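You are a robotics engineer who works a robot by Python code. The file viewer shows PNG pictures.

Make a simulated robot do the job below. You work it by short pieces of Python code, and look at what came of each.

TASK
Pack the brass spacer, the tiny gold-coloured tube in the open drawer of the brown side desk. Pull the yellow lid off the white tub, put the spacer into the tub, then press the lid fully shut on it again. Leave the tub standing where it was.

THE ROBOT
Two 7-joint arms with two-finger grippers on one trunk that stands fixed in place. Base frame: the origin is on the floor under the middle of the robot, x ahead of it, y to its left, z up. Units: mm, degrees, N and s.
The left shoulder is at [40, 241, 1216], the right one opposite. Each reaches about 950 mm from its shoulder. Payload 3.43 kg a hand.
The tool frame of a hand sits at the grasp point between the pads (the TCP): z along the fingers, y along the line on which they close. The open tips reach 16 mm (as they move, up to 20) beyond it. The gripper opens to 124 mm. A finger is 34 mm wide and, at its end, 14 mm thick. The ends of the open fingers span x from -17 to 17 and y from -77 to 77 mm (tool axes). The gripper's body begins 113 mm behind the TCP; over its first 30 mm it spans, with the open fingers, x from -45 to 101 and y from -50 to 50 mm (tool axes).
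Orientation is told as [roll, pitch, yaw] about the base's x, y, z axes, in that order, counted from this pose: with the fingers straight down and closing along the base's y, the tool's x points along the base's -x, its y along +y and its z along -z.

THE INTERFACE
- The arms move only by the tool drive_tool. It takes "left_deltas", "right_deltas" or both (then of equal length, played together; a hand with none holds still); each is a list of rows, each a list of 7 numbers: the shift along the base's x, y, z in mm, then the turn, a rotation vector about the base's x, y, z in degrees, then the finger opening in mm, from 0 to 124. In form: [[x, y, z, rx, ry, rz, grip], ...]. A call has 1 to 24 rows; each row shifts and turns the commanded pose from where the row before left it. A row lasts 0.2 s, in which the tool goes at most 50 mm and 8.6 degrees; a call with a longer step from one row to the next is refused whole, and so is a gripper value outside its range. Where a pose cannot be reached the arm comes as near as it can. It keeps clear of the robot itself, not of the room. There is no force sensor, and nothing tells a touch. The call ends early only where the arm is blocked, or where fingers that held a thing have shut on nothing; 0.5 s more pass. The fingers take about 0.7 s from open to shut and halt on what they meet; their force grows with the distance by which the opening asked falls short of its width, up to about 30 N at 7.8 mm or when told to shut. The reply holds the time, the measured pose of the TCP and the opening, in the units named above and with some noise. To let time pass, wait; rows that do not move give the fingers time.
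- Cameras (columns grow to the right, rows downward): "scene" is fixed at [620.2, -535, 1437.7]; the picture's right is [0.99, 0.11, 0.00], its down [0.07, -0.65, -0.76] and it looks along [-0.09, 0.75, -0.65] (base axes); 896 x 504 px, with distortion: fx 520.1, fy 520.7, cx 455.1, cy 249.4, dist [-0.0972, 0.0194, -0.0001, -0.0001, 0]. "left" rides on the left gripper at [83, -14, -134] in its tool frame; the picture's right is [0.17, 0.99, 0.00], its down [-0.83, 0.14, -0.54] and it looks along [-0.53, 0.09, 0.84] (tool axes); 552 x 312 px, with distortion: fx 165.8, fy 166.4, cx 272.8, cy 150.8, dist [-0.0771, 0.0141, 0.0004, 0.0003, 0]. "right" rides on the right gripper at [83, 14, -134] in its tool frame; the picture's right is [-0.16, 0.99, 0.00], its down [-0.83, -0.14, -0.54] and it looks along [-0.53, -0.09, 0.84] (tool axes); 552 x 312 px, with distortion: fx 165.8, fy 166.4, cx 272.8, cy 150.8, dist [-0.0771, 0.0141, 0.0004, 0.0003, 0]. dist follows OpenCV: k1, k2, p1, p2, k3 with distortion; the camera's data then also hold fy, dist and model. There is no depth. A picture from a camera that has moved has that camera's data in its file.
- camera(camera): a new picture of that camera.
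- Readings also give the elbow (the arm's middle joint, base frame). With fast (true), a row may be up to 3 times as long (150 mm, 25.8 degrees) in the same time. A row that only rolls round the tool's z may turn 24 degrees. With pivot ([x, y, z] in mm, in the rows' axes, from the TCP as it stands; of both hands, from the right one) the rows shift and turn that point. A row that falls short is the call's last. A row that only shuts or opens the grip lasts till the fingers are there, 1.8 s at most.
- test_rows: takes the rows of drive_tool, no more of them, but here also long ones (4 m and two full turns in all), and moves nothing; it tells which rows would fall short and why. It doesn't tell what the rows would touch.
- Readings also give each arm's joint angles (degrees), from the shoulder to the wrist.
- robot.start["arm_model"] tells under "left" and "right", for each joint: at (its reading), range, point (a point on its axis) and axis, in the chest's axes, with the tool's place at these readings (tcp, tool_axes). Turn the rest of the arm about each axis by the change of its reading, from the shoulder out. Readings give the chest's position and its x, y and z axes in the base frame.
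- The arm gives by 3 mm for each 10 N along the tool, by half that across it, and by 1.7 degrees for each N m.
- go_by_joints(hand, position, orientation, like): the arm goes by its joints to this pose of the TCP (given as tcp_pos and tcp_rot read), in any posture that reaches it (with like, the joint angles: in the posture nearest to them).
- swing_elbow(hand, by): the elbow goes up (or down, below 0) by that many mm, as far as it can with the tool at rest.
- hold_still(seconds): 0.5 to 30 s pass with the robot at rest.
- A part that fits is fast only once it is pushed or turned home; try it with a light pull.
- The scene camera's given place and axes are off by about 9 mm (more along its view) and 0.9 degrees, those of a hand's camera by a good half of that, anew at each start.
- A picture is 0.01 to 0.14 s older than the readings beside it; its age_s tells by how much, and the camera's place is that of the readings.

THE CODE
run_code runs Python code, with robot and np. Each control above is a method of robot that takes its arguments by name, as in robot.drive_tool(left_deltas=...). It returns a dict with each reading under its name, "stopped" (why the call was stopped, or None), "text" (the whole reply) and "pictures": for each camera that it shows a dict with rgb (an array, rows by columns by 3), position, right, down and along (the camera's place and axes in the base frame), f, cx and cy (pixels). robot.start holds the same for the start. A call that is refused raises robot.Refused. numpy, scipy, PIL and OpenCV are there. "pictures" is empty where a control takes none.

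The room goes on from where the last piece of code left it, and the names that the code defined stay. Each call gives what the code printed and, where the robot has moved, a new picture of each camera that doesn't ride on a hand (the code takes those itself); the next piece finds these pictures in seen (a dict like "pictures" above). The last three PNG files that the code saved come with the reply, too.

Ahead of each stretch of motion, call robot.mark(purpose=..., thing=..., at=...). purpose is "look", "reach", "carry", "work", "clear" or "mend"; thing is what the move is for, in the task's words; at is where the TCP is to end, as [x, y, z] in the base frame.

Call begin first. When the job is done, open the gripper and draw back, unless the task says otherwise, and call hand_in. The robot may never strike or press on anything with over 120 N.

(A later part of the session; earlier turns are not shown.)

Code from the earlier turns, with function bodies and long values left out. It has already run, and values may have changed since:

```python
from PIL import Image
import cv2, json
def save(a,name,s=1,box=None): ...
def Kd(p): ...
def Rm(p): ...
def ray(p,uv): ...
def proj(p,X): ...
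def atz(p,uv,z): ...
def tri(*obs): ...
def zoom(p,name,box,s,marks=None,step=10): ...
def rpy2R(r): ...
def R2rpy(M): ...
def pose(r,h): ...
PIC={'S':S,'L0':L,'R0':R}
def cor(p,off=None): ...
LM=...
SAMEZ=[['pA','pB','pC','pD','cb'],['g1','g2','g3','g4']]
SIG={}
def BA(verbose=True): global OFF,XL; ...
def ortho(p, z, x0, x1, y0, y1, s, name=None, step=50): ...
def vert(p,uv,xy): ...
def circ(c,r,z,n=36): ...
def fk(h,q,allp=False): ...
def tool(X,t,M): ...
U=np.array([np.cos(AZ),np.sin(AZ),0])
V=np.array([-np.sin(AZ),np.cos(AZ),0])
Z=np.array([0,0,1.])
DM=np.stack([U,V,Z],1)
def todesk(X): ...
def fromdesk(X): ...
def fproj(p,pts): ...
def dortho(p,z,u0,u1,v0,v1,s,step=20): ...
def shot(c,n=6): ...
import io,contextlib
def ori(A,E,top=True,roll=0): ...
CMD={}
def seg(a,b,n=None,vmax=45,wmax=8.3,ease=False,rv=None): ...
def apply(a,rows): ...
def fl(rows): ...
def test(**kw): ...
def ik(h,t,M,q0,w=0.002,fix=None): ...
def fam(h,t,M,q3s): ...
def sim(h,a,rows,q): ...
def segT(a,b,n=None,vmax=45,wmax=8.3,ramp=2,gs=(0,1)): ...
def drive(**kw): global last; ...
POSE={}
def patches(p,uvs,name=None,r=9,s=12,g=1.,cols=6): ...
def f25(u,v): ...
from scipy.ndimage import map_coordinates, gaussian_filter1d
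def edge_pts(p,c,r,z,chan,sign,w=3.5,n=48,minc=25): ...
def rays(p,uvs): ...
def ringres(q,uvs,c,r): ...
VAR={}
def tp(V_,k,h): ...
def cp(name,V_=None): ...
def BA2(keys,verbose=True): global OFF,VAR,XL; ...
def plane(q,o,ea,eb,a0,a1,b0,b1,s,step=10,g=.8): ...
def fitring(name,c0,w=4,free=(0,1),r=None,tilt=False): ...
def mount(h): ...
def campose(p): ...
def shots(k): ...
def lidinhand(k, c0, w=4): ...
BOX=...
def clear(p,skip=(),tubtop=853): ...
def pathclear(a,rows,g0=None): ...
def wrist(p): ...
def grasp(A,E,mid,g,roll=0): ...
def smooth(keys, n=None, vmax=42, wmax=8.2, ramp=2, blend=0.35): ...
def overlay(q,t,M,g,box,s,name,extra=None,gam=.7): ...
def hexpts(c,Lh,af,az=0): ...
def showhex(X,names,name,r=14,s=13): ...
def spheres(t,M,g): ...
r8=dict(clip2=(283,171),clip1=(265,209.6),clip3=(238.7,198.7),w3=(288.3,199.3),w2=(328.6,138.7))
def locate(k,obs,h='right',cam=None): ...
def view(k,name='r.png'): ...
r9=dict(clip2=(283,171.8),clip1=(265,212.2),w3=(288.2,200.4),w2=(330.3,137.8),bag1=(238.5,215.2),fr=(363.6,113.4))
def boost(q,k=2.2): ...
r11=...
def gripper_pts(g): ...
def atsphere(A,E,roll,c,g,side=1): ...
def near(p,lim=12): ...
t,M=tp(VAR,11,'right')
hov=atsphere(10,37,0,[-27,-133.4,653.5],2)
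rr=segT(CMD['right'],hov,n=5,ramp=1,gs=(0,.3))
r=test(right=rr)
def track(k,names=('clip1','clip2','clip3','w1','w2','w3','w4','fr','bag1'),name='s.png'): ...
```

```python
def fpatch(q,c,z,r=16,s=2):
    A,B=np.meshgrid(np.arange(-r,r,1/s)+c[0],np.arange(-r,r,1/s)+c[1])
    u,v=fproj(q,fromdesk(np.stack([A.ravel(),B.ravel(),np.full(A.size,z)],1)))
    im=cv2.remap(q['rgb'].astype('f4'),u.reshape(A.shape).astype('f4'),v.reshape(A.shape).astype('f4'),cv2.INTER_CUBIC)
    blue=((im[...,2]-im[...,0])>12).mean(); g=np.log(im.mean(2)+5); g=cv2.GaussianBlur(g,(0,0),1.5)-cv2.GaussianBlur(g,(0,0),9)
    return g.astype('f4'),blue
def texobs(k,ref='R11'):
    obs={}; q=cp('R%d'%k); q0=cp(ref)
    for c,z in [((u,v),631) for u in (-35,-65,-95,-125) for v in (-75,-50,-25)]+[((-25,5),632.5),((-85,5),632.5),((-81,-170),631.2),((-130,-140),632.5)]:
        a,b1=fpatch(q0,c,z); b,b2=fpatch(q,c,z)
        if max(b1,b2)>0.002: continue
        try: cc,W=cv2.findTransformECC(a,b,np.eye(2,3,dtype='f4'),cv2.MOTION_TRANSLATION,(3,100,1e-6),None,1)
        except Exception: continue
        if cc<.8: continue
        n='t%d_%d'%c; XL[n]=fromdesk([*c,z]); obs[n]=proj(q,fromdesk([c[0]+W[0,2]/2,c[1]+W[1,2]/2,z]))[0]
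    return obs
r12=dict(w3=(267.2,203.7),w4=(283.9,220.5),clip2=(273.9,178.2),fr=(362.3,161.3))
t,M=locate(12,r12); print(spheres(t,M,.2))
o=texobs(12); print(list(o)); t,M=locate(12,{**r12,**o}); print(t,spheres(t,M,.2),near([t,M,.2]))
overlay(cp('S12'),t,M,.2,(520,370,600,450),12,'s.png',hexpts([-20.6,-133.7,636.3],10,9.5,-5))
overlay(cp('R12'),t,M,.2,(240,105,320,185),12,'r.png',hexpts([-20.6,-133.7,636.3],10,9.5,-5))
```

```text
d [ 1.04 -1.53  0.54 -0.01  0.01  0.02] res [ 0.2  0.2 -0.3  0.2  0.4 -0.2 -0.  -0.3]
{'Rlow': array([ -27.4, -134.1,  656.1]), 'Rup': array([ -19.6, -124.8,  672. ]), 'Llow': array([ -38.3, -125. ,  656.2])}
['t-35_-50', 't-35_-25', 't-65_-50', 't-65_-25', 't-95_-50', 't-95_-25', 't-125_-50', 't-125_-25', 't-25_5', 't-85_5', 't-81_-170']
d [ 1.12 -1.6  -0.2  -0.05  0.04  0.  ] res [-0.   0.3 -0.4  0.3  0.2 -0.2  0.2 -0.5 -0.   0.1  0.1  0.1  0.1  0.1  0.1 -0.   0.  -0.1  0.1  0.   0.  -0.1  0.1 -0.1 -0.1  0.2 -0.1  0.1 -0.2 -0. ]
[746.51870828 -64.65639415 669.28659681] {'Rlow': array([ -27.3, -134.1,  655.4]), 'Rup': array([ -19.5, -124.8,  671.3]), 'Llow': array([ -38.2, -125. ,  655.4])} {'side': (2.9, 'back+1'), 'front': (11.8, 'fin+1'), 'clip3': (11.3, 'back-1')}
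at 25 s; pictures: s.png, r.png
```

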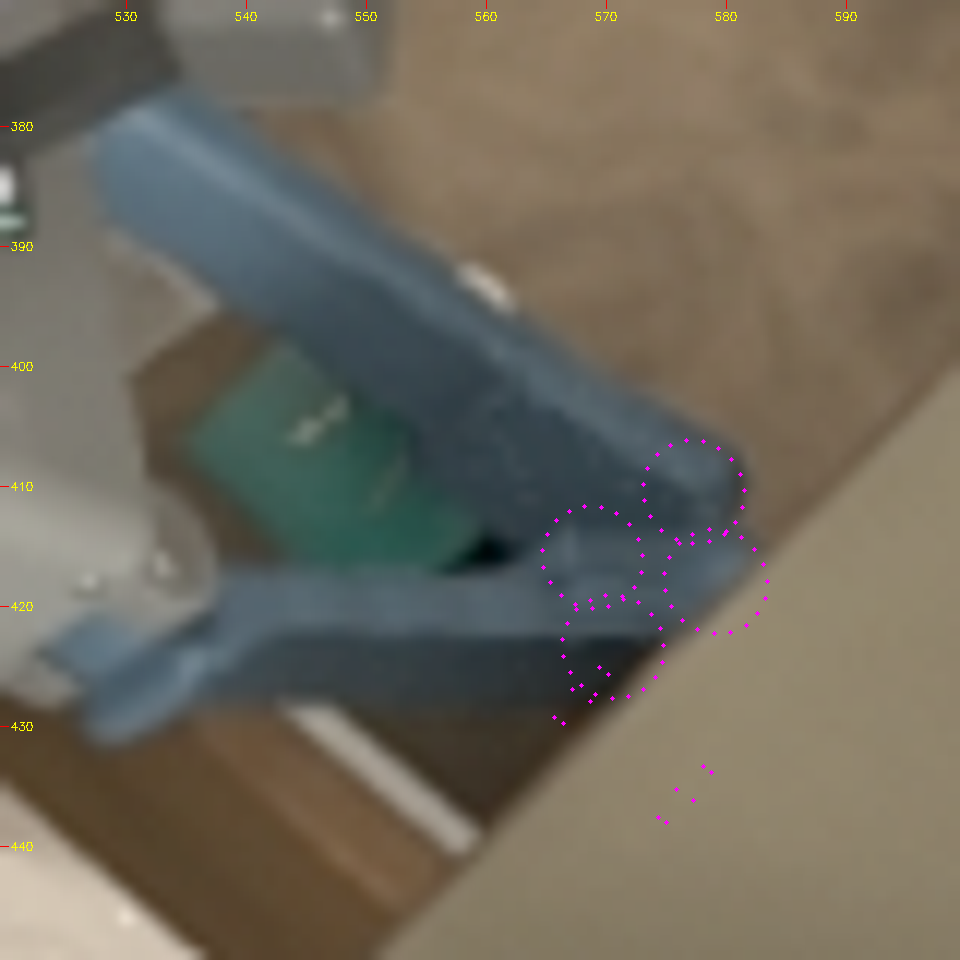

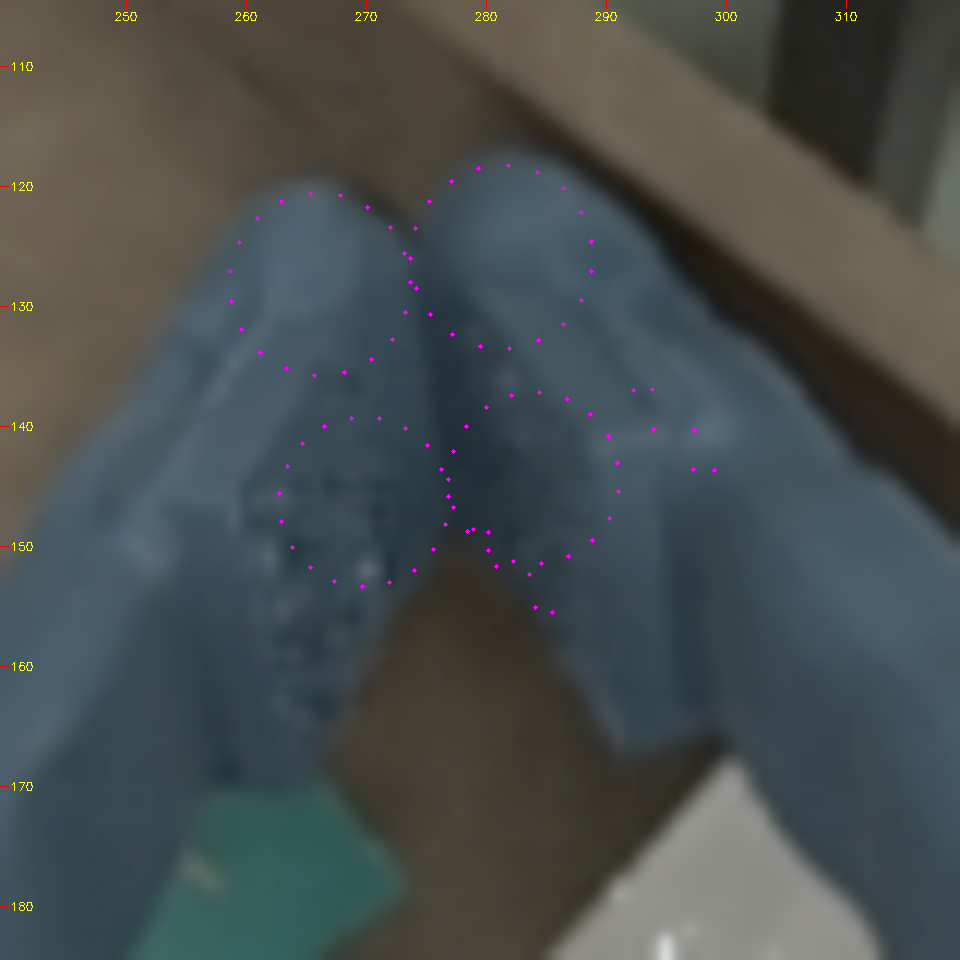

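```python
CMD['right']=[t,M,2]
dh=U*2.3+V*.9; dz=-Z*9.4
robot.mark(purpose='mend',thing='brass spacer',at=[float(x) for x in t+dh+dz])
drive(right=[[*(dh*a+dz*b),0,0,0,2] for a,b in [(.5,.3),(.5,.3),(0,.25),(0,.15)]]); shots(13); PIC['R13']=shot('right',10)
def autoloc(k,ref='R11'):
    VAR[('d',k,'right')]=np.zeros(6)
    with contextlib.redirect_stdout(io.StringIO()): locate(k,texobs(k,ref))
    t,M=locate(k,texobs(k,ref)); g=last['right_grip_width']
    print(t.round(1),'minus cmd (uvz)',((t-CMD['right'][0])@DM).round(1),spheres(t,M,g),near([t,M,g]),last['chest position']); return t,M
autoloc(13,'R12'); view(13)
```

```text
stopped None t 25.9
left [696.6 329.7 774.4] err [ 2.   3.1 -0.5] [-0.05 -0.31  0.02] grip 115.7 [60.6, 32.9, -63.4, 53.2, -136.8, 84.0, -36.6]
right [749.1 -65.3 663. ] err [0.2 0.1 3.1] [ 0.11 -0.17  0.03] grip 0.2 [59.4, 7.3, -111.0, 43.8, 10.3, -31.2, -68.9]
left cam-derived [696.9 330.9 776.4] minus cmd [2.3 4.4 1.4] [-0.01 -0.32  0.06]
right cam-derived [749.9 -62.4 662.4] minus cmd [1.1 3.  2.5] [ 0.02 -0.29  0.09]
d [-0.38 -1.54  0.2   0.    0.01  0.  ] res [ 0.  -0.   0.1  0.   0.2 -0.   0.  -0.  -0.   0.1  0.2 -0.3 -0.  -0.1  0.  -0.1 -0.1  0.  -0.  -0.  -0.1  0.  -0.1  0.1 -0.1  0.1  0.1  0.2]
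[749.5 -64.  662.6] minus cmd (uvz) [-0.4  1.6  2.7] {'Rlow': array([ -25.4, -131.6,  648.7]), 'Rup': array([ -17.6, -122.3,  664.7]), 'Llow': array([ -36.3, -122.5,  648.7])} {'floor': (10.7, 'tip+1'), 'side': (1.0, 'back+1'), 'front': (7.9, 'fin+1'), 'clip2': (11.8, 'back-1'), 'clip3': (8.4, 'fin-1'), 'wire': (11.3, 'fin-1')} [-0.7, 0.3, 1215.4]
at 26 s; pictures: scene, r.png
```

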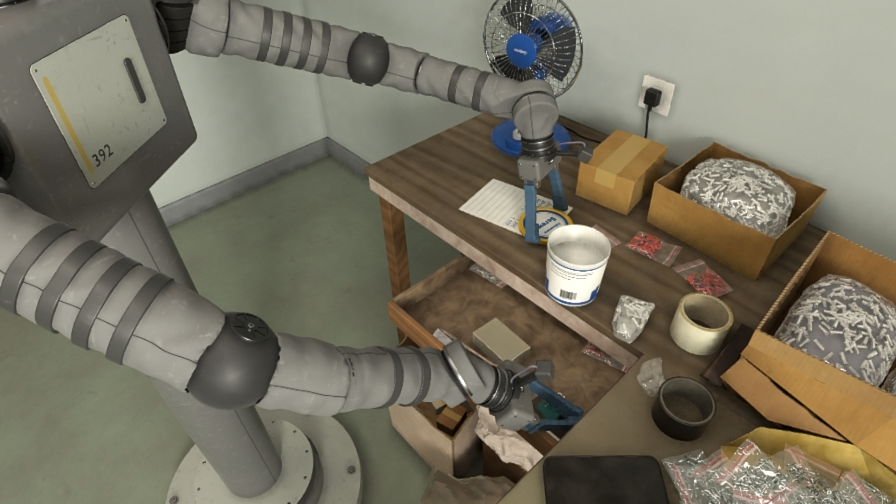

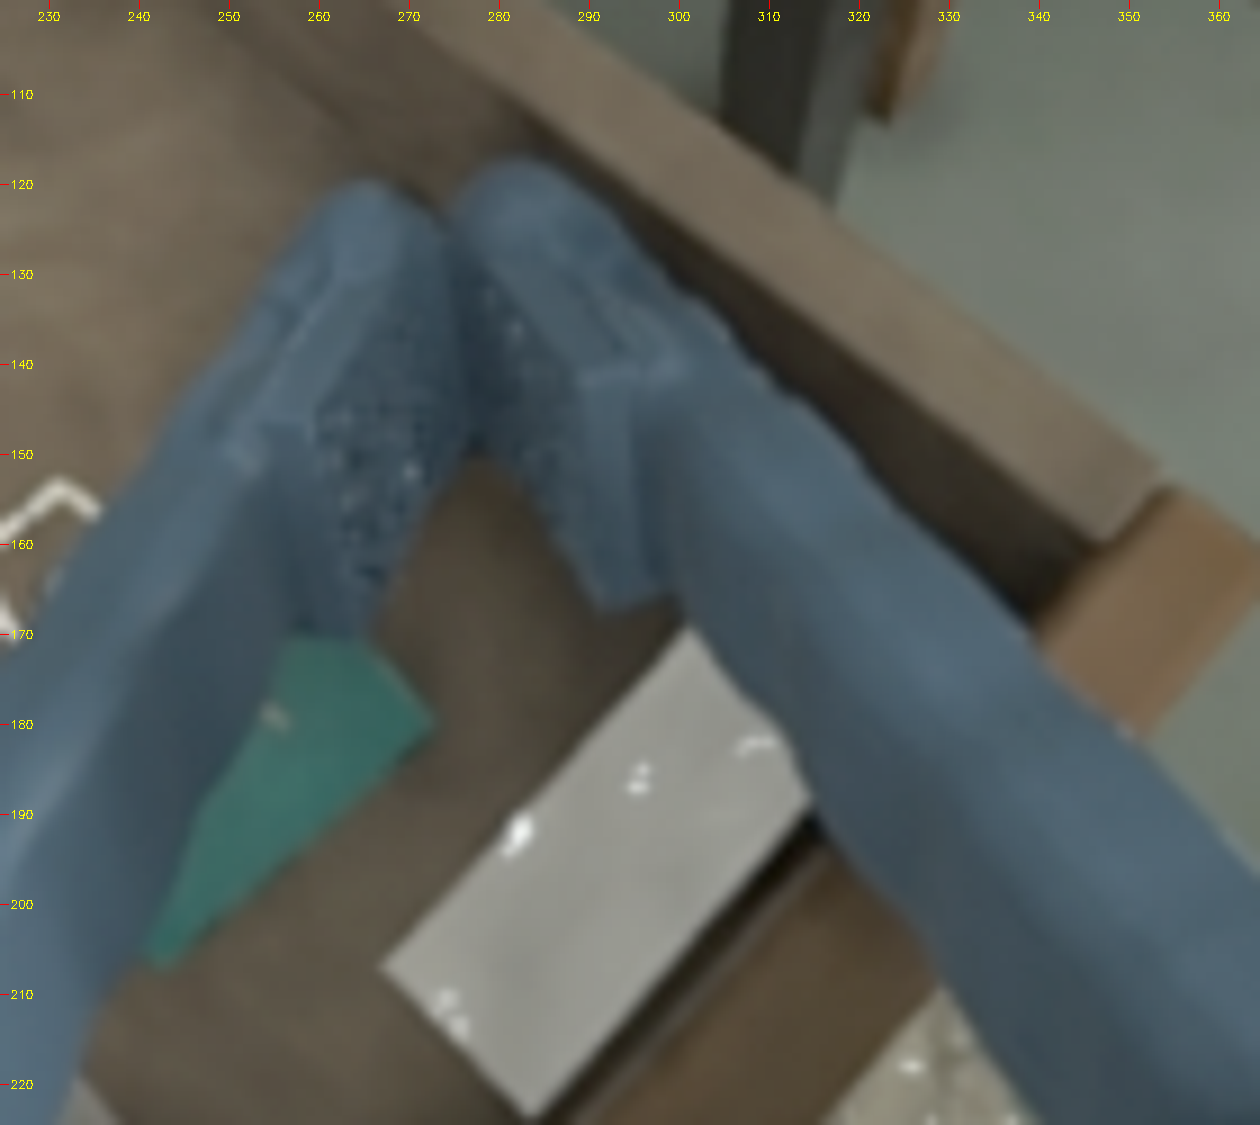

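```python
rows=[[*(U*a+V*b+Z*c),0,0,0,2] for a,b,c in [(-1.5,-.8,.3),(-2.3,-.5,.1),(-2.7,-.3,0),(-2.7,-.2,0),(-2.6,-.2,0),(-2,0,0)]]
robot.mark(purpose='mend',thing='brass spacer',at=[float(x) for x in apply(CMD['right'],rows)[0]])
drive(right=rows); shots(14); PIC['R14']=shot('right',10)
autoloc(14,'R12'); view(14); zoom((255*(PIC['S14']['rgb']/255.)**.65).astype('u1'),'s.png',(520,380,600,450),10)
```

```text
stopped None t 27.4
left [696.6 329.7 774.2] err [ 2.   3.1 -0.7] [-0.05 -0.31  0.02] grip 115.7 [60.6, 32.9, -63.4, 53.1, -136.8, 84.0, -36.7]
right [736.3 -57.9 659.9] err [-0.7  0.2 -0.4] [ 0.15 -0.06 -0.09] grip 0.2 [58.9, 8.2, -110.2, 47.4, 10.2, -34.5, -67.8]
left cam-derived [696.9 330.8 776.2] minus cmd [2.3 4.3 1.3] [ 0.   -0.3   0.06]
right cam-derived [736.8 -55.9 661.1] minus cmd [-0.2  2.2  0.8] [ 0.19 -0.18 -0.06]
d [ 0.49 -1.74 -0.41  0.   -0.01  0.01] res [-0.1 -0.1  0.  -0.1  0.6  0.2 -0.1 -0.1 -0.1  0.   0.6 -0.  -0.1 -0.  -0.1 -0.  -0.1 -0.  -0.1  0.  -0.1  0.1 -0.1  0.   0.  -0.1 -0.1 -0.1]
[737.3 -57.6 660.7] minus cmd (uvz) [-0.1  0.6  0.4] {'Rlow': array([ -38.9, -134.6,  646.7]), 'Rup': array([ -31.1, -125.4,  662.7]), 'Llow': array([ -49.8, -125.5,  646.8])} {'floor': (8.7, 'tip+1'), 'front': (4.4, 'fin+1'), 'clip1': (5.3, 'tip-1'), 'clip2': (0.2, 'tip-1'), 'clip3': (-2.4, 'tip-1'), 'wire': (5.4, 'fin-1')} [-0.5, 0.2, 1215.4]
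at 27 s; pictures: scene, r.png, s.png
```

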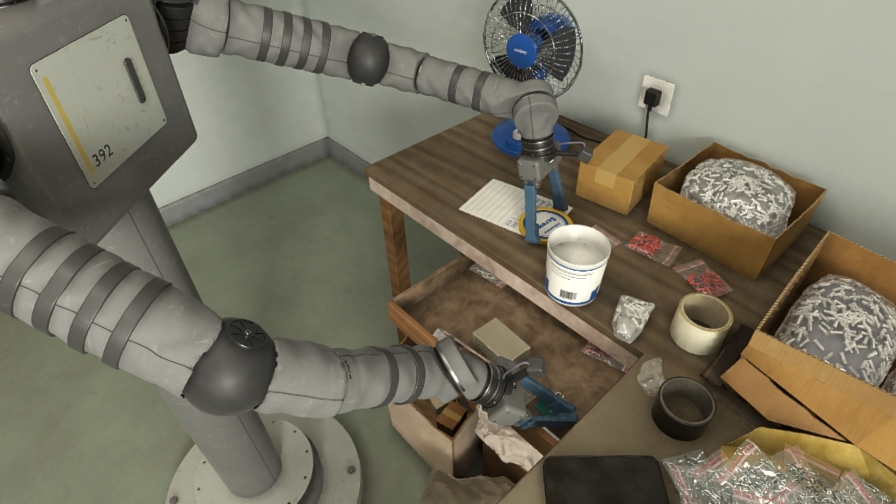

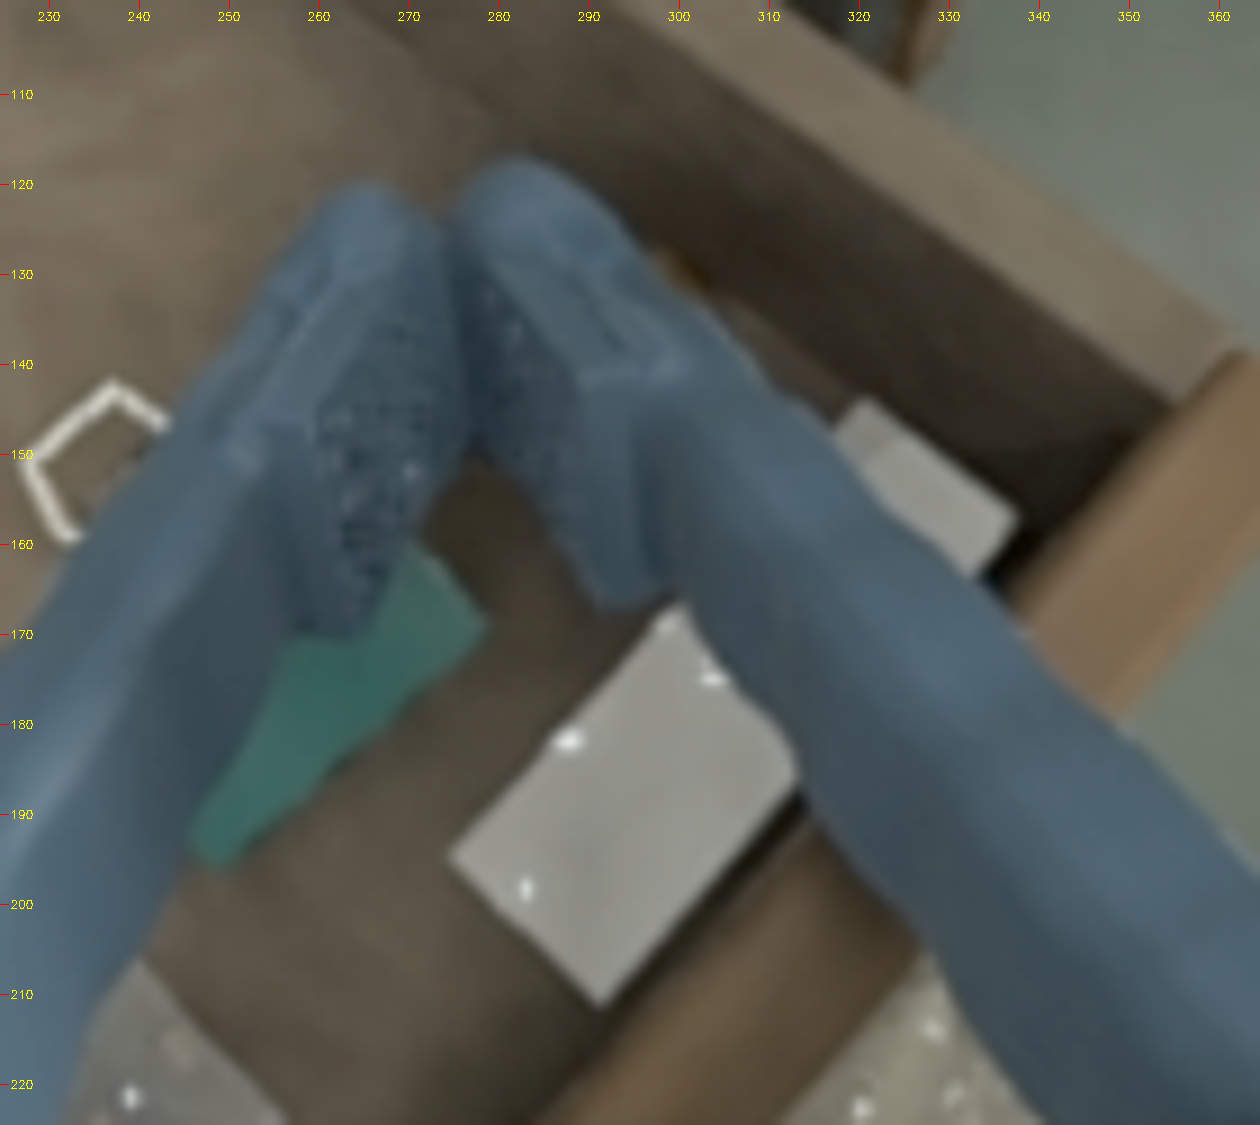

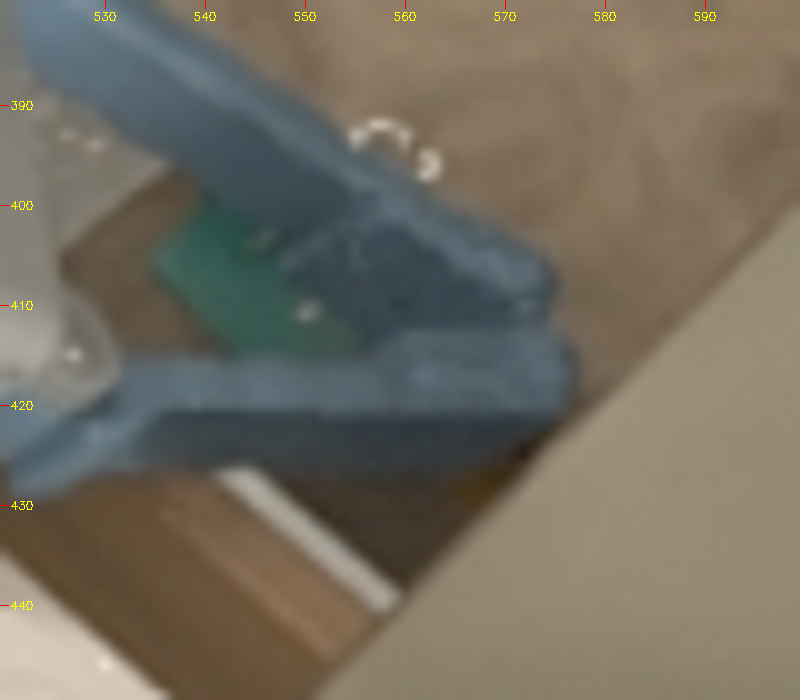

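```python
q=cp('R14')
for uv in [(298,127),(304,131.3)]: print(todesk(atz(q,uv,641)).round(1))
print('clip',todesk(atz(q,(279.3,169),632.5)).round(1),todesk(atz(q,(249,196.7),631.1)).round(1))
print('S',todesk(atz(cp('S14'),(565,429),634)).round(1),todesk(atz(cp('S14'),(572,424.5),634)).round(1))
Image.fromarray(np.hstack([dortho(boost(cp('R14'),2),641,-60,5,-165,-100,10,5),dortho(boost(cp('S14'),2.5),636,-60,5,-165,-100,10,5)])).save('l.png')
save(PIC['L14']['rgb'],'s.png',2)
```

```text
[ -13.4 -130.5  641. ]
[ -13.1 -138.4  641. ]
clip [ -58.5 -145.   632.5] [ -99.9 -141.8  631.1]
S [ -32.9 -137.5  634. ] [ -29.9 -122.   634. ]
at 27 s; pictures: l.png, s.png
```

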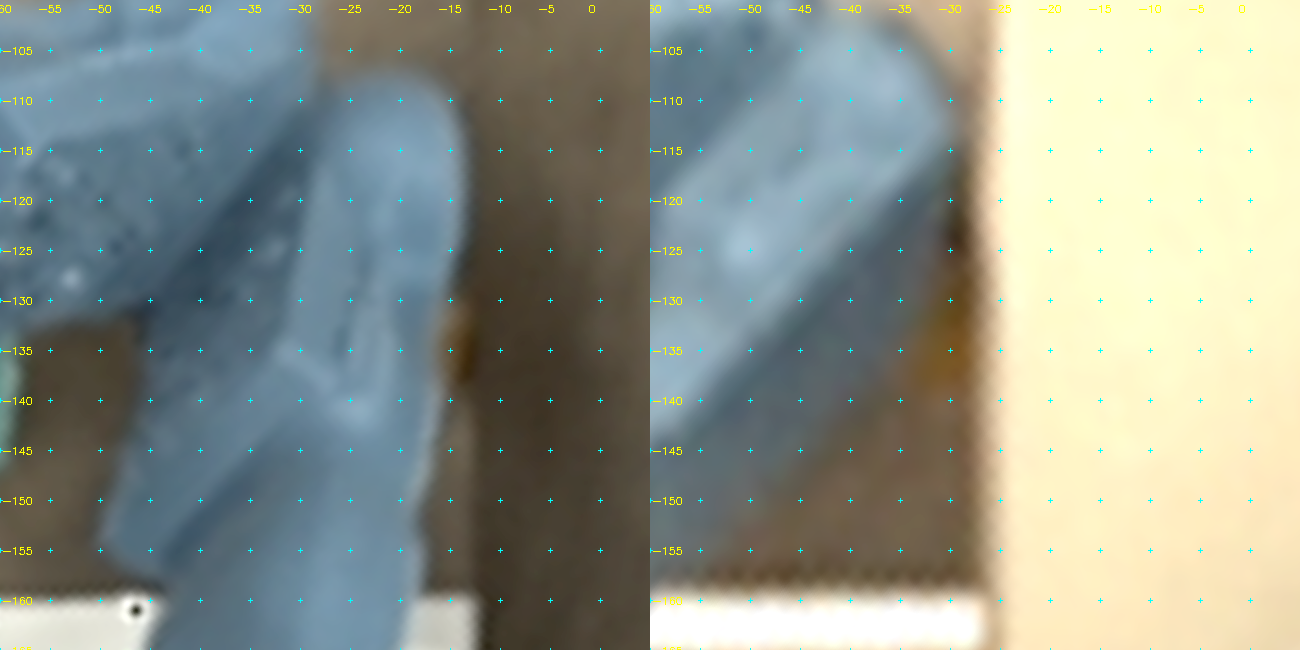

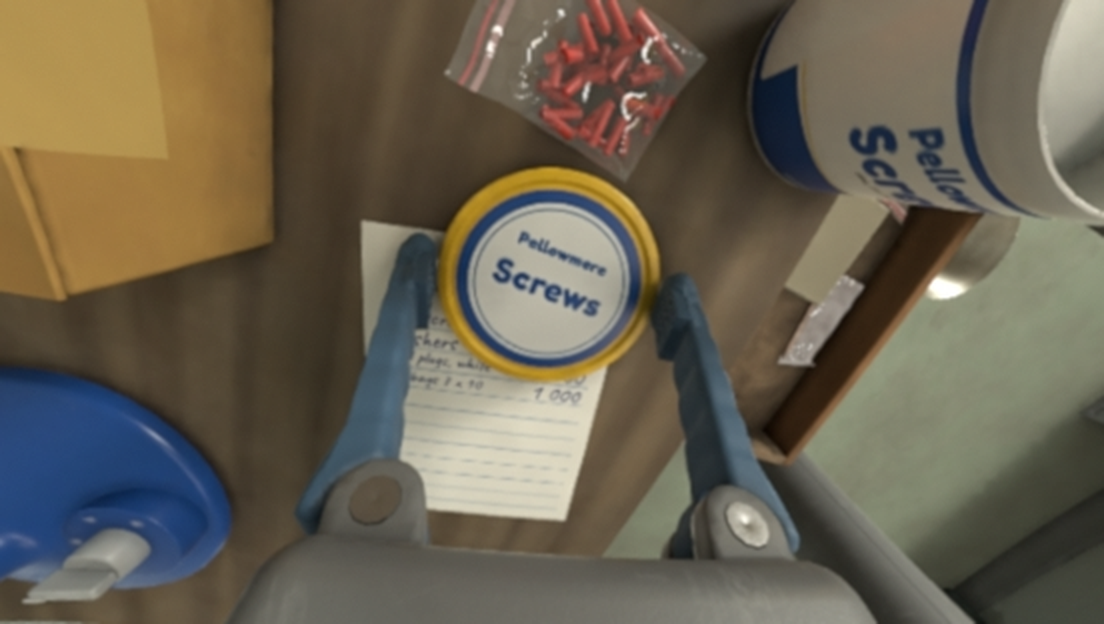

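```python
for i in range(4): BOX['clip%d'%i][1][0]-=1.8
for A,E,ro in [(20,38,0),(23,38,0),(26,38,0),(20,38,-5),(23,38,-5),(23,36,-8),(26,37,-6),(20,37,-10),(15,37,-14)]:
    a=atsphere(A,E,ro,[-21.5,-134.4,648],0); b=atsphere(A,E,ro,[-34.5,-134.4,647.5],0)
    print(A,E,ro,wrist(a).round(),spheres(*a)['Llow'],'\n   ',near(a,20),'\n   ',near(b,8))
```

```text
20 38 0 673.0 [ -33.6 -127.4  648. ] 
    {'floor': (10.0, 'tip-1'), 'side': (-1.4, 'back+1'), 'front': (6.0, 'fin+1'), 'table': (16.5, 'fin+1'), 'clip1': (17.4, 'fin-1'), 'clip2': (13.8, 'fin-1'), 'clip3': (11.4, 'fin-1'), 'wire': (19.1, 'fin-1')} 
    {'front': (5.5, 'fin+1'), 'clip1': (7.9, 'tip-1'), 'clip2': (4.0, 'back-1'), 'clip3': (1.1, 'back-1')}
23 38 0 674.0 [ -34.  -128.1  648. ] 
    {'floor': (10.0, 'tip-1'), 'side': (-0.8, 'back+1'), 'front': (6.0, 'fin+1'), 'table': (12.1, 'fin+1'), 'clip1': (16.8, 'back-1'), 'clip2': (13.6, 'fin-1'), 'clip3': (11.4, 'fin-1')} 
    {'front': (5.5, 'fin+1'), 'clip1': (7.4, 'tip-1'), 'clip2': (3.4, 'back-1'), 'clip3': (1.5, 'back-1')}
26 38 0 676.0 [ -34.3 -128.7  648. ] 
    {'floor': (10.0, 'tip-1'), 'side': (-0.2, 'back+1'), 'front': (6.0, 'fin+1'), 'table': (7.7, 'fin+1'), 'clip1': (16.3, 'back-1'), 'clip2': (13.4, 'fin-1'), 'clip3': (11.5, 'fin-1')} 
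    {'front': (5.6, 'fin+1'), 'clip1': (7.0, 'tip-1'), 'clip2': (3.0, 'back-1'), 'clip3': (1.4, 'back-1')}
20 38 -5 673.0 [ -34.  -128.1  647. ] 
    {'floor': (9.0, 'tip-1'), 'side': (0.2, 'back+1'), 'front': (7.8, 'fin+1'), 'table': (17.0, 'fin+1'), 'clip1': (15.5, 'fin-1'), 'clip2': (12.2, 'fin-1'), 'clip3': (10.4, 'fin-1'), 'wire': (19.2, 'fin-1')} 
    {'front': (7.4, 'fin+1'), 'clip1': (6.8, 'tip-1'), 'clip2': (2.8, 'back-1'), 'clip3': (0.7, 'back-1')}
23 38 -5 674.0 [ -34.3 -128.8  647. ] 
    {'floor': (9.0, 'tip-1'), 'side': (0.8, 'back+1'), 'front': (7.8, 'fin+1'), 'table': (12.7, 'fin+1'), 'clip0': (19.6, 'fin-1'), 'clip1': (15.2, 'fin-1'), 'clip2': (12.1, 'fin-1'), 'clip3': (10.5, 'fin-1'), 'wire': (19.7, 'fin-1')} 
    {'front': (7.5, 'fin+1'), 'clip1': (6.4, 'tip-1'), 'clip2': (2.5, 'back-1'), 'clip3': (1.5, 'back-1')}
23 36 -8 674.0 [ -34.4 -129.1  646.4] 
    {'floor': (8.4, 'tip-1'), 'side': (2.0, 'back+1'), 'front': (7.3, 'fin+1'), 'table': (14.6, 'fin+1'), 'clip0': (18.1, 'fin-1'), 'clip1': (14.0, 'fin-1'), 'clip2': (10.9, 'fin-1'), 'clip3': (10.2, 'fin-1'), 'wire': (19.0, 'fin-1')} 
    {'floor': (7.9, 'tip-1'), 'front': (6.9, 'fin+1'), 'clip1': (5.7, 'back-1'), 'clip2': (1.7, 'back-1'), 'clip3': (1.7, 'back-1')}
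26 37 -6 676.0 [ -34.6 -129.6  646.8] 
    {'floor': (8.8, 'tip-1'), 'side': (1.7, 'fin+1'), 'front': (7.5, 'fin+1'), 'table': (9.3, 'fin+1'), 'clip0': (18.6, 'fin-1'), 'clip1': (14.5, 'fin-1'), 'clip2': (11.6, 'fin-1'), 'clip3': (10.8, 'fin-1'), 'wire': (19.9, 'fin-1')} 
    {'front': (7.0, 'fin+1'), 'clip1': (5.9, 'tip-1'), 'clip2': (2.0, 'back-1'), 'clip3': (1.5, 'back-1')}
20 37 -10 673.0 [ -34.2 -128.8  646.1] 
    {'floor': (8.1, 'tip-1'), 'side': (1.9, 'back+1'), 'front': (8.8, 'fin+1'), 'table': (18.5, 'fin+1'), 'clip0': (17.9, 'fin-1'), 'clip1': (13.7, 'fin-1'), 'clip2': (10.6, 'fin-1'), 'clip3': (9.7, 'fin-1'), 'wire': (18.1, 'fin-1')} 
    {'floor': (7.6, 'tip-1'), 'clip1': (5.6, 'back-1'), 'clip2': (1.3, 'back-1'), 'clip3': (1.3, 'back-1')}
15 37 -14 672.0 [ -33.8 -128.3  645.3] 
    {'floor': (7.3, 'tip-1'), 'side': (2.1, 'back+1'), 'front': (10.5, 'fin+1'), 'clip0': (17.2, 'fin-1'), 'clip1': (12.8, 'fin-1'), 'clip2': (9.5, 'fin-1'), 'clip3': (8.6, 'fin-1'), 'wire': (16.2, 'fin-1')} 
    {'floor': (6.8, 'tip-1'), 'clip1': (5.2, 'back-1'), 'clip2': (0.7, 'back-1'), 'clip3': (0.7, 'back-1'), 'wire': (7.1, 'fin-1')}
at 27 s; pictures: none, as the robot has not moved
```

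```python
t,M=tp(VAR,14,'right'); CMD['right']=[t-Z*.4,M,2]
up=[CMD['right'][0]+Z*8,M,2]
hov=atsphere(24,37,-3,[-23.7,-134.6,654],0); hov[2]=2
rr=seg(CMD['right'],up,n=2)
r=test(right=rr+segT(up,hov,n=3,ramp=1))
robot.mark(purpose='mend',thing='brass spacer',at=[float(x) for x in hov[0]])
drive(right=rr); shots(15); PIC['R15']=shot('right',10); PIC['S15']=shot('scene',10)
autoloc(15,'R12')
Image.fromarray(np.hstack([dortho(boost(cp('R15'),2),641,-60,5,-165,-100,10,5),dortho(boost(cp('S15'),2.5),636,-60,-20,-165,-100,10,5),dortho(boost(cp('S0'),2.5),636,-60,-20,-165,-100,10,5)])).save('l.png')
```

```text
every row is in reach
stopped None t 28.3
left [696.8 329.6 774.2] err [ 2.2  3.  -0.7] [-0.05 -0.31  0.02] grip 115.7 [60.6, 32.9, -63.4, 53.2, -136.8, 84.0, -36.6]
right [736.1 -58.4 667. ] err [-1.2 -0.8 -1.3] [0.01 0.25 0.04] grip 0.2 [59.7, 9.2, -110.2, 49.7, 11.4, -35.8, -68.3]
left cam-derived [697.  330.7 776.1] minus cmd [2.4 4.2 1.2] [-0.01 -0.3   0.06]
right cam-derived [736.7 -57.3 667. ] minus cmd [-0.6  0.3 -1.2] [-0.11  0.12 -0.05]
d [-0.15 -0.84 -0.19  0.    0.    0.05] res [-0.1  0.  -0.1  0.1  1.  -0.4 -0.2  0.1 -0.2  0.1  0.9 -0.6 -0.2  0.1 -0.1  0.  -0.2  0.1 -0.1  0.1 -0.2  0.2 -0.1  0.2 -0.1  0.1 -0.2  0. ]
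[736.6 -58.1 666.8] minus cmd (uvz) [-0.2 -0.9 -1.4] {'Rlow': array([ -39.1, -135.5,  652.9]), 'Rup': array([ -31.3, -126.2,  668.8]), 'Llow': array([ -50. , -126.4,  653. ])} {'front': (9.0, 'fin+1'), 'clip1': (10.5, 'tip-1'), 'clip2': (6.1, 'tip-1'), 'clip3': (2.9, 'tip-1'), 'wire': (6.2, 'fin-1')} [-0.3, 0.2, 1215.4]
at 28 s; pictures: scene, l.png
```

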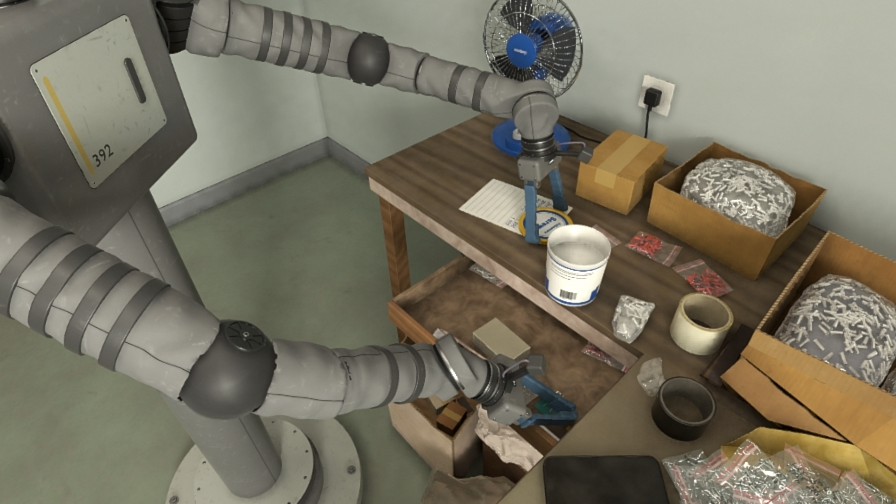

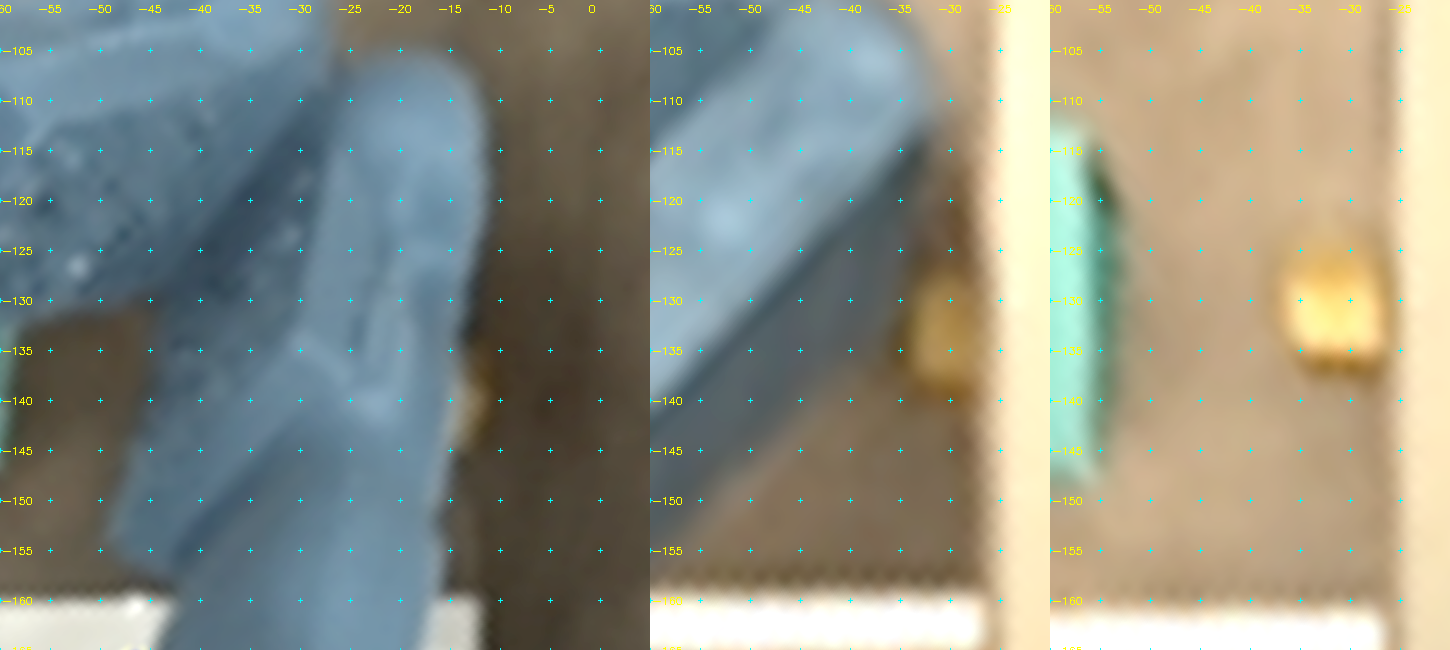

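```python
def shift(a,b,box):
    x0,y0,x1,y1=box; f=lambda p:np.log(p['rgb'][y0:y1,x0:x1].astype('f4').mean(2)+5)
    cc,W=cv2.findTransformECC(f(a),f(b),np.eye(2,3,dtype='f4'),cv2.MOTION_TRANSLATION,(3,100,1e-6),None,3); return W[:,2],cc
q=cp('S0')
for k in (1,5,8,9,10,11,12,13,14,15):
    out=[]
    for box,z in [((579,343,597,358),632),((385,290,425,330),660),((468,314,532,350),660)]:
        try:
            s,cc=shift(PIC['S0'],PIC['S%d'%k],box); c=np.array([box[0]+box[2],box[1]+box[3]])/2
            if cc>.93: out.append(((atz(q,c+s,z)-atz(q,c,z))@DM)[:2].round(1).tolist())
        except Exception: pass
    print(k,out)
X=hexpts([-22.3,-137.3,636.3],10,9.5,-14)
showhex(X,['R15'],'r.png',r=16,s=12); showhex(X+V*1.3,['S15'],'s.png',r=16,s=12)
```

```text
1 []
5 []
8 []
9 []
10 []
11 []
12 [[-0.1, 2.5]]
13 [[-0.1, 2.6]]
14 [[0.0, 2.9]]
15 [[-0.0, 2.7]]
at 28 s; pictures: r.png, s.png
```

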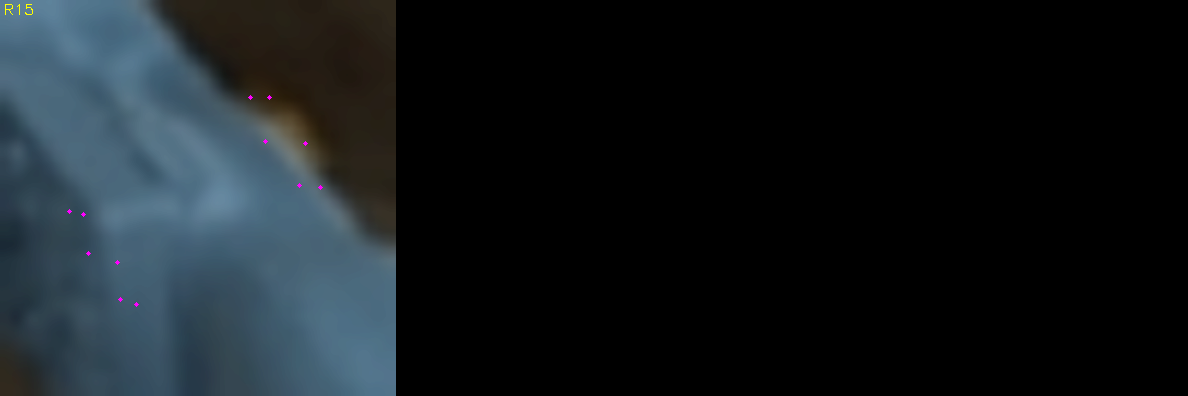

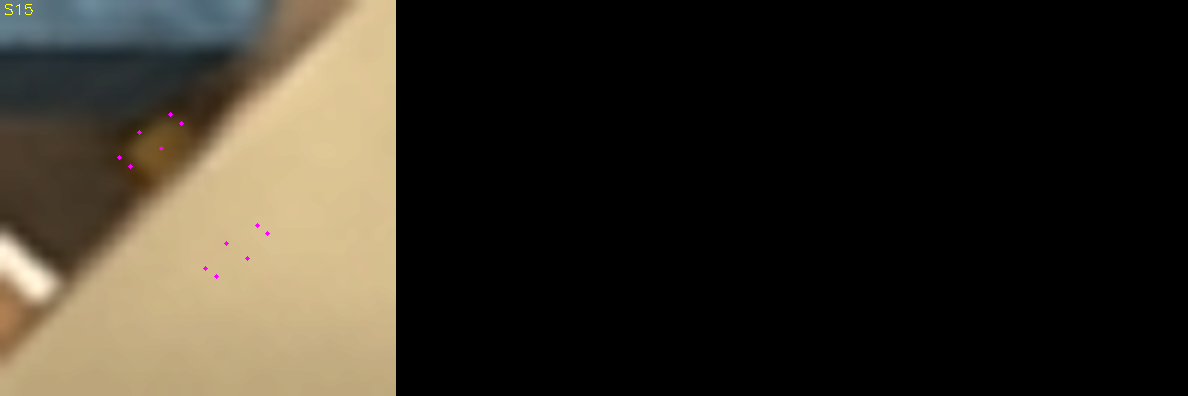

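```python
def prof(k,z,u0,u1,v0,v1):
    q=cp('S%d'%k); A,B=np.meshgrid(np.arange(u0,u1,.5),np.arange(v0,v1,.1)); u,v=fproj(q,fromdesk(np.stack([A.ravel(),B.ravel(),np.full(A.size,z)],1)))
    f=map_coordinates(q['rgb'].astype(float).mean(2),[v,u],order=3).reshape(A.shape).mean(1); g=np.gradient(gaussian_filter1d(f,5)); return round(B[np.argmin(g),0],1)
for k in (0,1,5,8,9,10,11,12,13,14,15): print(k,prof(k,631.2,-42,-32,-164,-152),prof(k,673,-30,-20,-190,-181))
```

```text
0 -159.0 -181.7
1 -159.0 -181.7
5 -159.0 -181.7
8 -158.9 -181.7
9 -157.3 -186.4
10 -157.4 -186.4
11 -157.3 -186.5
12 -157.4 -186.8
13 -157.4 -186.8
14 -157.4 -186.6
15 -157.4 -186.7
at 28 s; pictures: none, as the robot has not moved
```

```python
t,M=tp(VAR,15,'right'); CMD['right']=[t+Z*.7,M,5]
for A,E,ro in [(20,37,-6),(18,37,-8)]:
    a=atsphere(A,E,ro,[-21.5,-137.5,648],4); b=atsphere(A+16,E+1,ro+2,[-34.5,-135,647.5],4)
    print(A,E,ro,wrist(b).round(),spheres(*a)['Llow'],'\n   ',near(a,20),'\n   ',near(b,20))
hov=atsphere(19,38,-8,[-23.3,-138.2,654],4); hov[2]=5
rr=[[0,0,2,0,0,0,5]]+segT([CMD['right'][0]+Z*2,M,5],hov,n=5,ramp=2)
print({k:v for k,v in pathclear(CMD['right'],[r[:6]+[14 if i<4 else 4] for i,r in enumerate(rr)]).items() if v[0]<10})
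r=test(right=rr+seg(hov,atsphere(19,38,-8,[-21.5,-137.5,646],4),n=2)+seg(atsphere(19,38,-8,[-21.5,-137.5,646],4),atsphere(35,38,-8,[-34.5,-135,646],4),n=6))
```

```text
20 37 -6 677.0 [ -37.6 -129.6  646.5] 
    {'floor': (8.5, 'tip-1'), 'side': (0.6, 'back+1'), 'front': (5.6, 'fin+1'), 'table': (19.8, 'fin+1'), 'clip0': (17.2, 'back-1'), 'clip1': (12.4, 'back-1'), 'clip2': (9.2, 'fin-1'), 'clip3': (7.9, 'fin-1'), 'wire': (17.0, 'fin-1')} 
    {'floor': (8.5, 'tip-1'), 'side': (14.1, 'fin+1'), 'front': (7.7, 'fin+1'), 'table': (9.4, 'fin+1'), 'clip0': (7.9, 'tip-1'), 'clip1': (2.9, 'tip-1'), 'clip2': (-0.4, 'tip-1'), 'clip3': (0.6, 'tip-1'), 'wire': (8.1, 'back-1')}
18 37 -8 675.0 [ -37.4 -129.4  646. ] 
    {'floor': (8.0, 'tip-1'), 'side': (0.8, 'back+1'), 'front': (6.4, 'fin+1'), 'clip0': (16.9, 'fin-1'), 'clip1': (12.0, 'fin-1'), 'clip2': (8.7, 'fin-1'), 'clip3': (7.4, 'fin-1'), 'wire': (16.3, 'fin-1')} 
    {'floor': (8.0, 'tip-1'), 'side': (15.0, 'fin+1'), 'front': (8.2, 'fin+1'), 'table': (12.7, 'fin+1'), 'clip0': (7.7, 'tip-1'), 'clip1': (2.5, 'tip-1'), 'clip2': (-1.0, 'back-1'), 'clip3': (0.1, 'tip-1'), 'wire': (8.0, 'back-1')}
{'side': (1.2, 'back+1', 4), 'front': (9.1, 'fin+1', 1), 'clip2': (6.0, 'tip-1', 1), 'clip3': (2.3, 'tip-1', 1), 'wire': (1.6, 'fin-1', 1)}
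every row is in reach
at 28 s; pictures: scene
```

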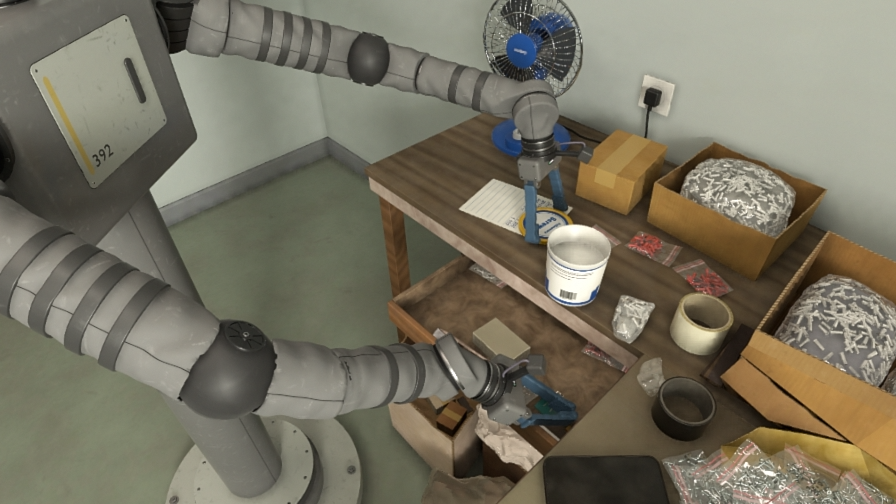

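```python
rr=[rr[0],[0,0,0,0,0,0,5]]+rr[1:]
robot.mark(purpose='mend',thing='brass spacer',at=[float(x) for x in hov[0]])
drive(right=rr); shots(16); PIC['R16']=shot('right',10)
def texobs(k,ref='R11'):
    obs={}; q=cp('R%d'%k); q0=cp(ref)
    for c,z in [((u,v),631) for u in (-35,-65,-95,-125) for v in (-55,-30)]+[((-25,5),632.5),((-85,5),632.5),((-81,-170),631.2),((-130,-140),632.5)]:
        a,b1=fpatch(q0,c,z); b,b2=fpatch(q,c,z)
        if max(b1,b2)>0.002: continue
        try: cc,W=cv2.findTransformECC(a,b,np.eye(2,3,dtype='f4'),cv2.MOTION_TRANSLATION,(3,100,1e-6),None,1)
        except Exception: continue
        if cc<.8: continue
        n='t%d_%d'%c; XL[n]=fromdesk([*c,z]); obs[n]=proj(q,fromdesk([c[0]+W[0,2]/2,c[1]+W[1,2]/2,z]))[0]
    return obs
autoloc(16,'R12'); view(16); track(16)
```

```text
stopped None t 30.1
left [696.8 329.6 774.1] err [ 2.2  3.  -0.8] [-0.05 -0.31  0.02] grip 115.7 [60.6, 32.9, -63.4, 53.2, -136.8, 84.0, -36.6]
right [743.4 -68.2 667.3] err [-0.4 -0.   0.1] [-0.15 -0.22  0.03] grip 4.2 [62.6, 10.9, -116.3, 48.0, 3.8, -22.7, -76.1]
left cam-derived [697.  330.8 776.1] minus cmd [2.4 4.3 1.2] [-0.   -0.29  0.06]
right cam-derived [743.1 -66.3 667.2] minus cmd [-0.8  1.9  0. ] [-0.06 -0.23  0.15]
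d [ 0.49 -0.81 -0.39 -0.    0.01 -0.02] res [ 0.   0.1  0.1  0.1  0.  -0.   0.1 -0.   0.   0.   0.  -0.1 -0.1 -0.1 -0.  -0.1  0.1  0.1 -0.  -0. ]
[743.5 -67.1 666.8] minus cmd (uvz) [-0.9  0.6 -0.4] {'Rlow': array([ -24.1, -137.6,  653.6]), 'Rup': array([ -20.3, -125.7,  669.3]), 'Llow': array([ -40.3, -129.7,  651.6])} {'side': (3.5, 'back+1'), 'front': (11.4, 'fin+1'), 'clip2': (10.5, 'back-1'), 'clip3': (8.5, 'back-1')} [-0.3, 0.2, 1215.4]
at 30 s; pictures: scene, r.png, s.png
```

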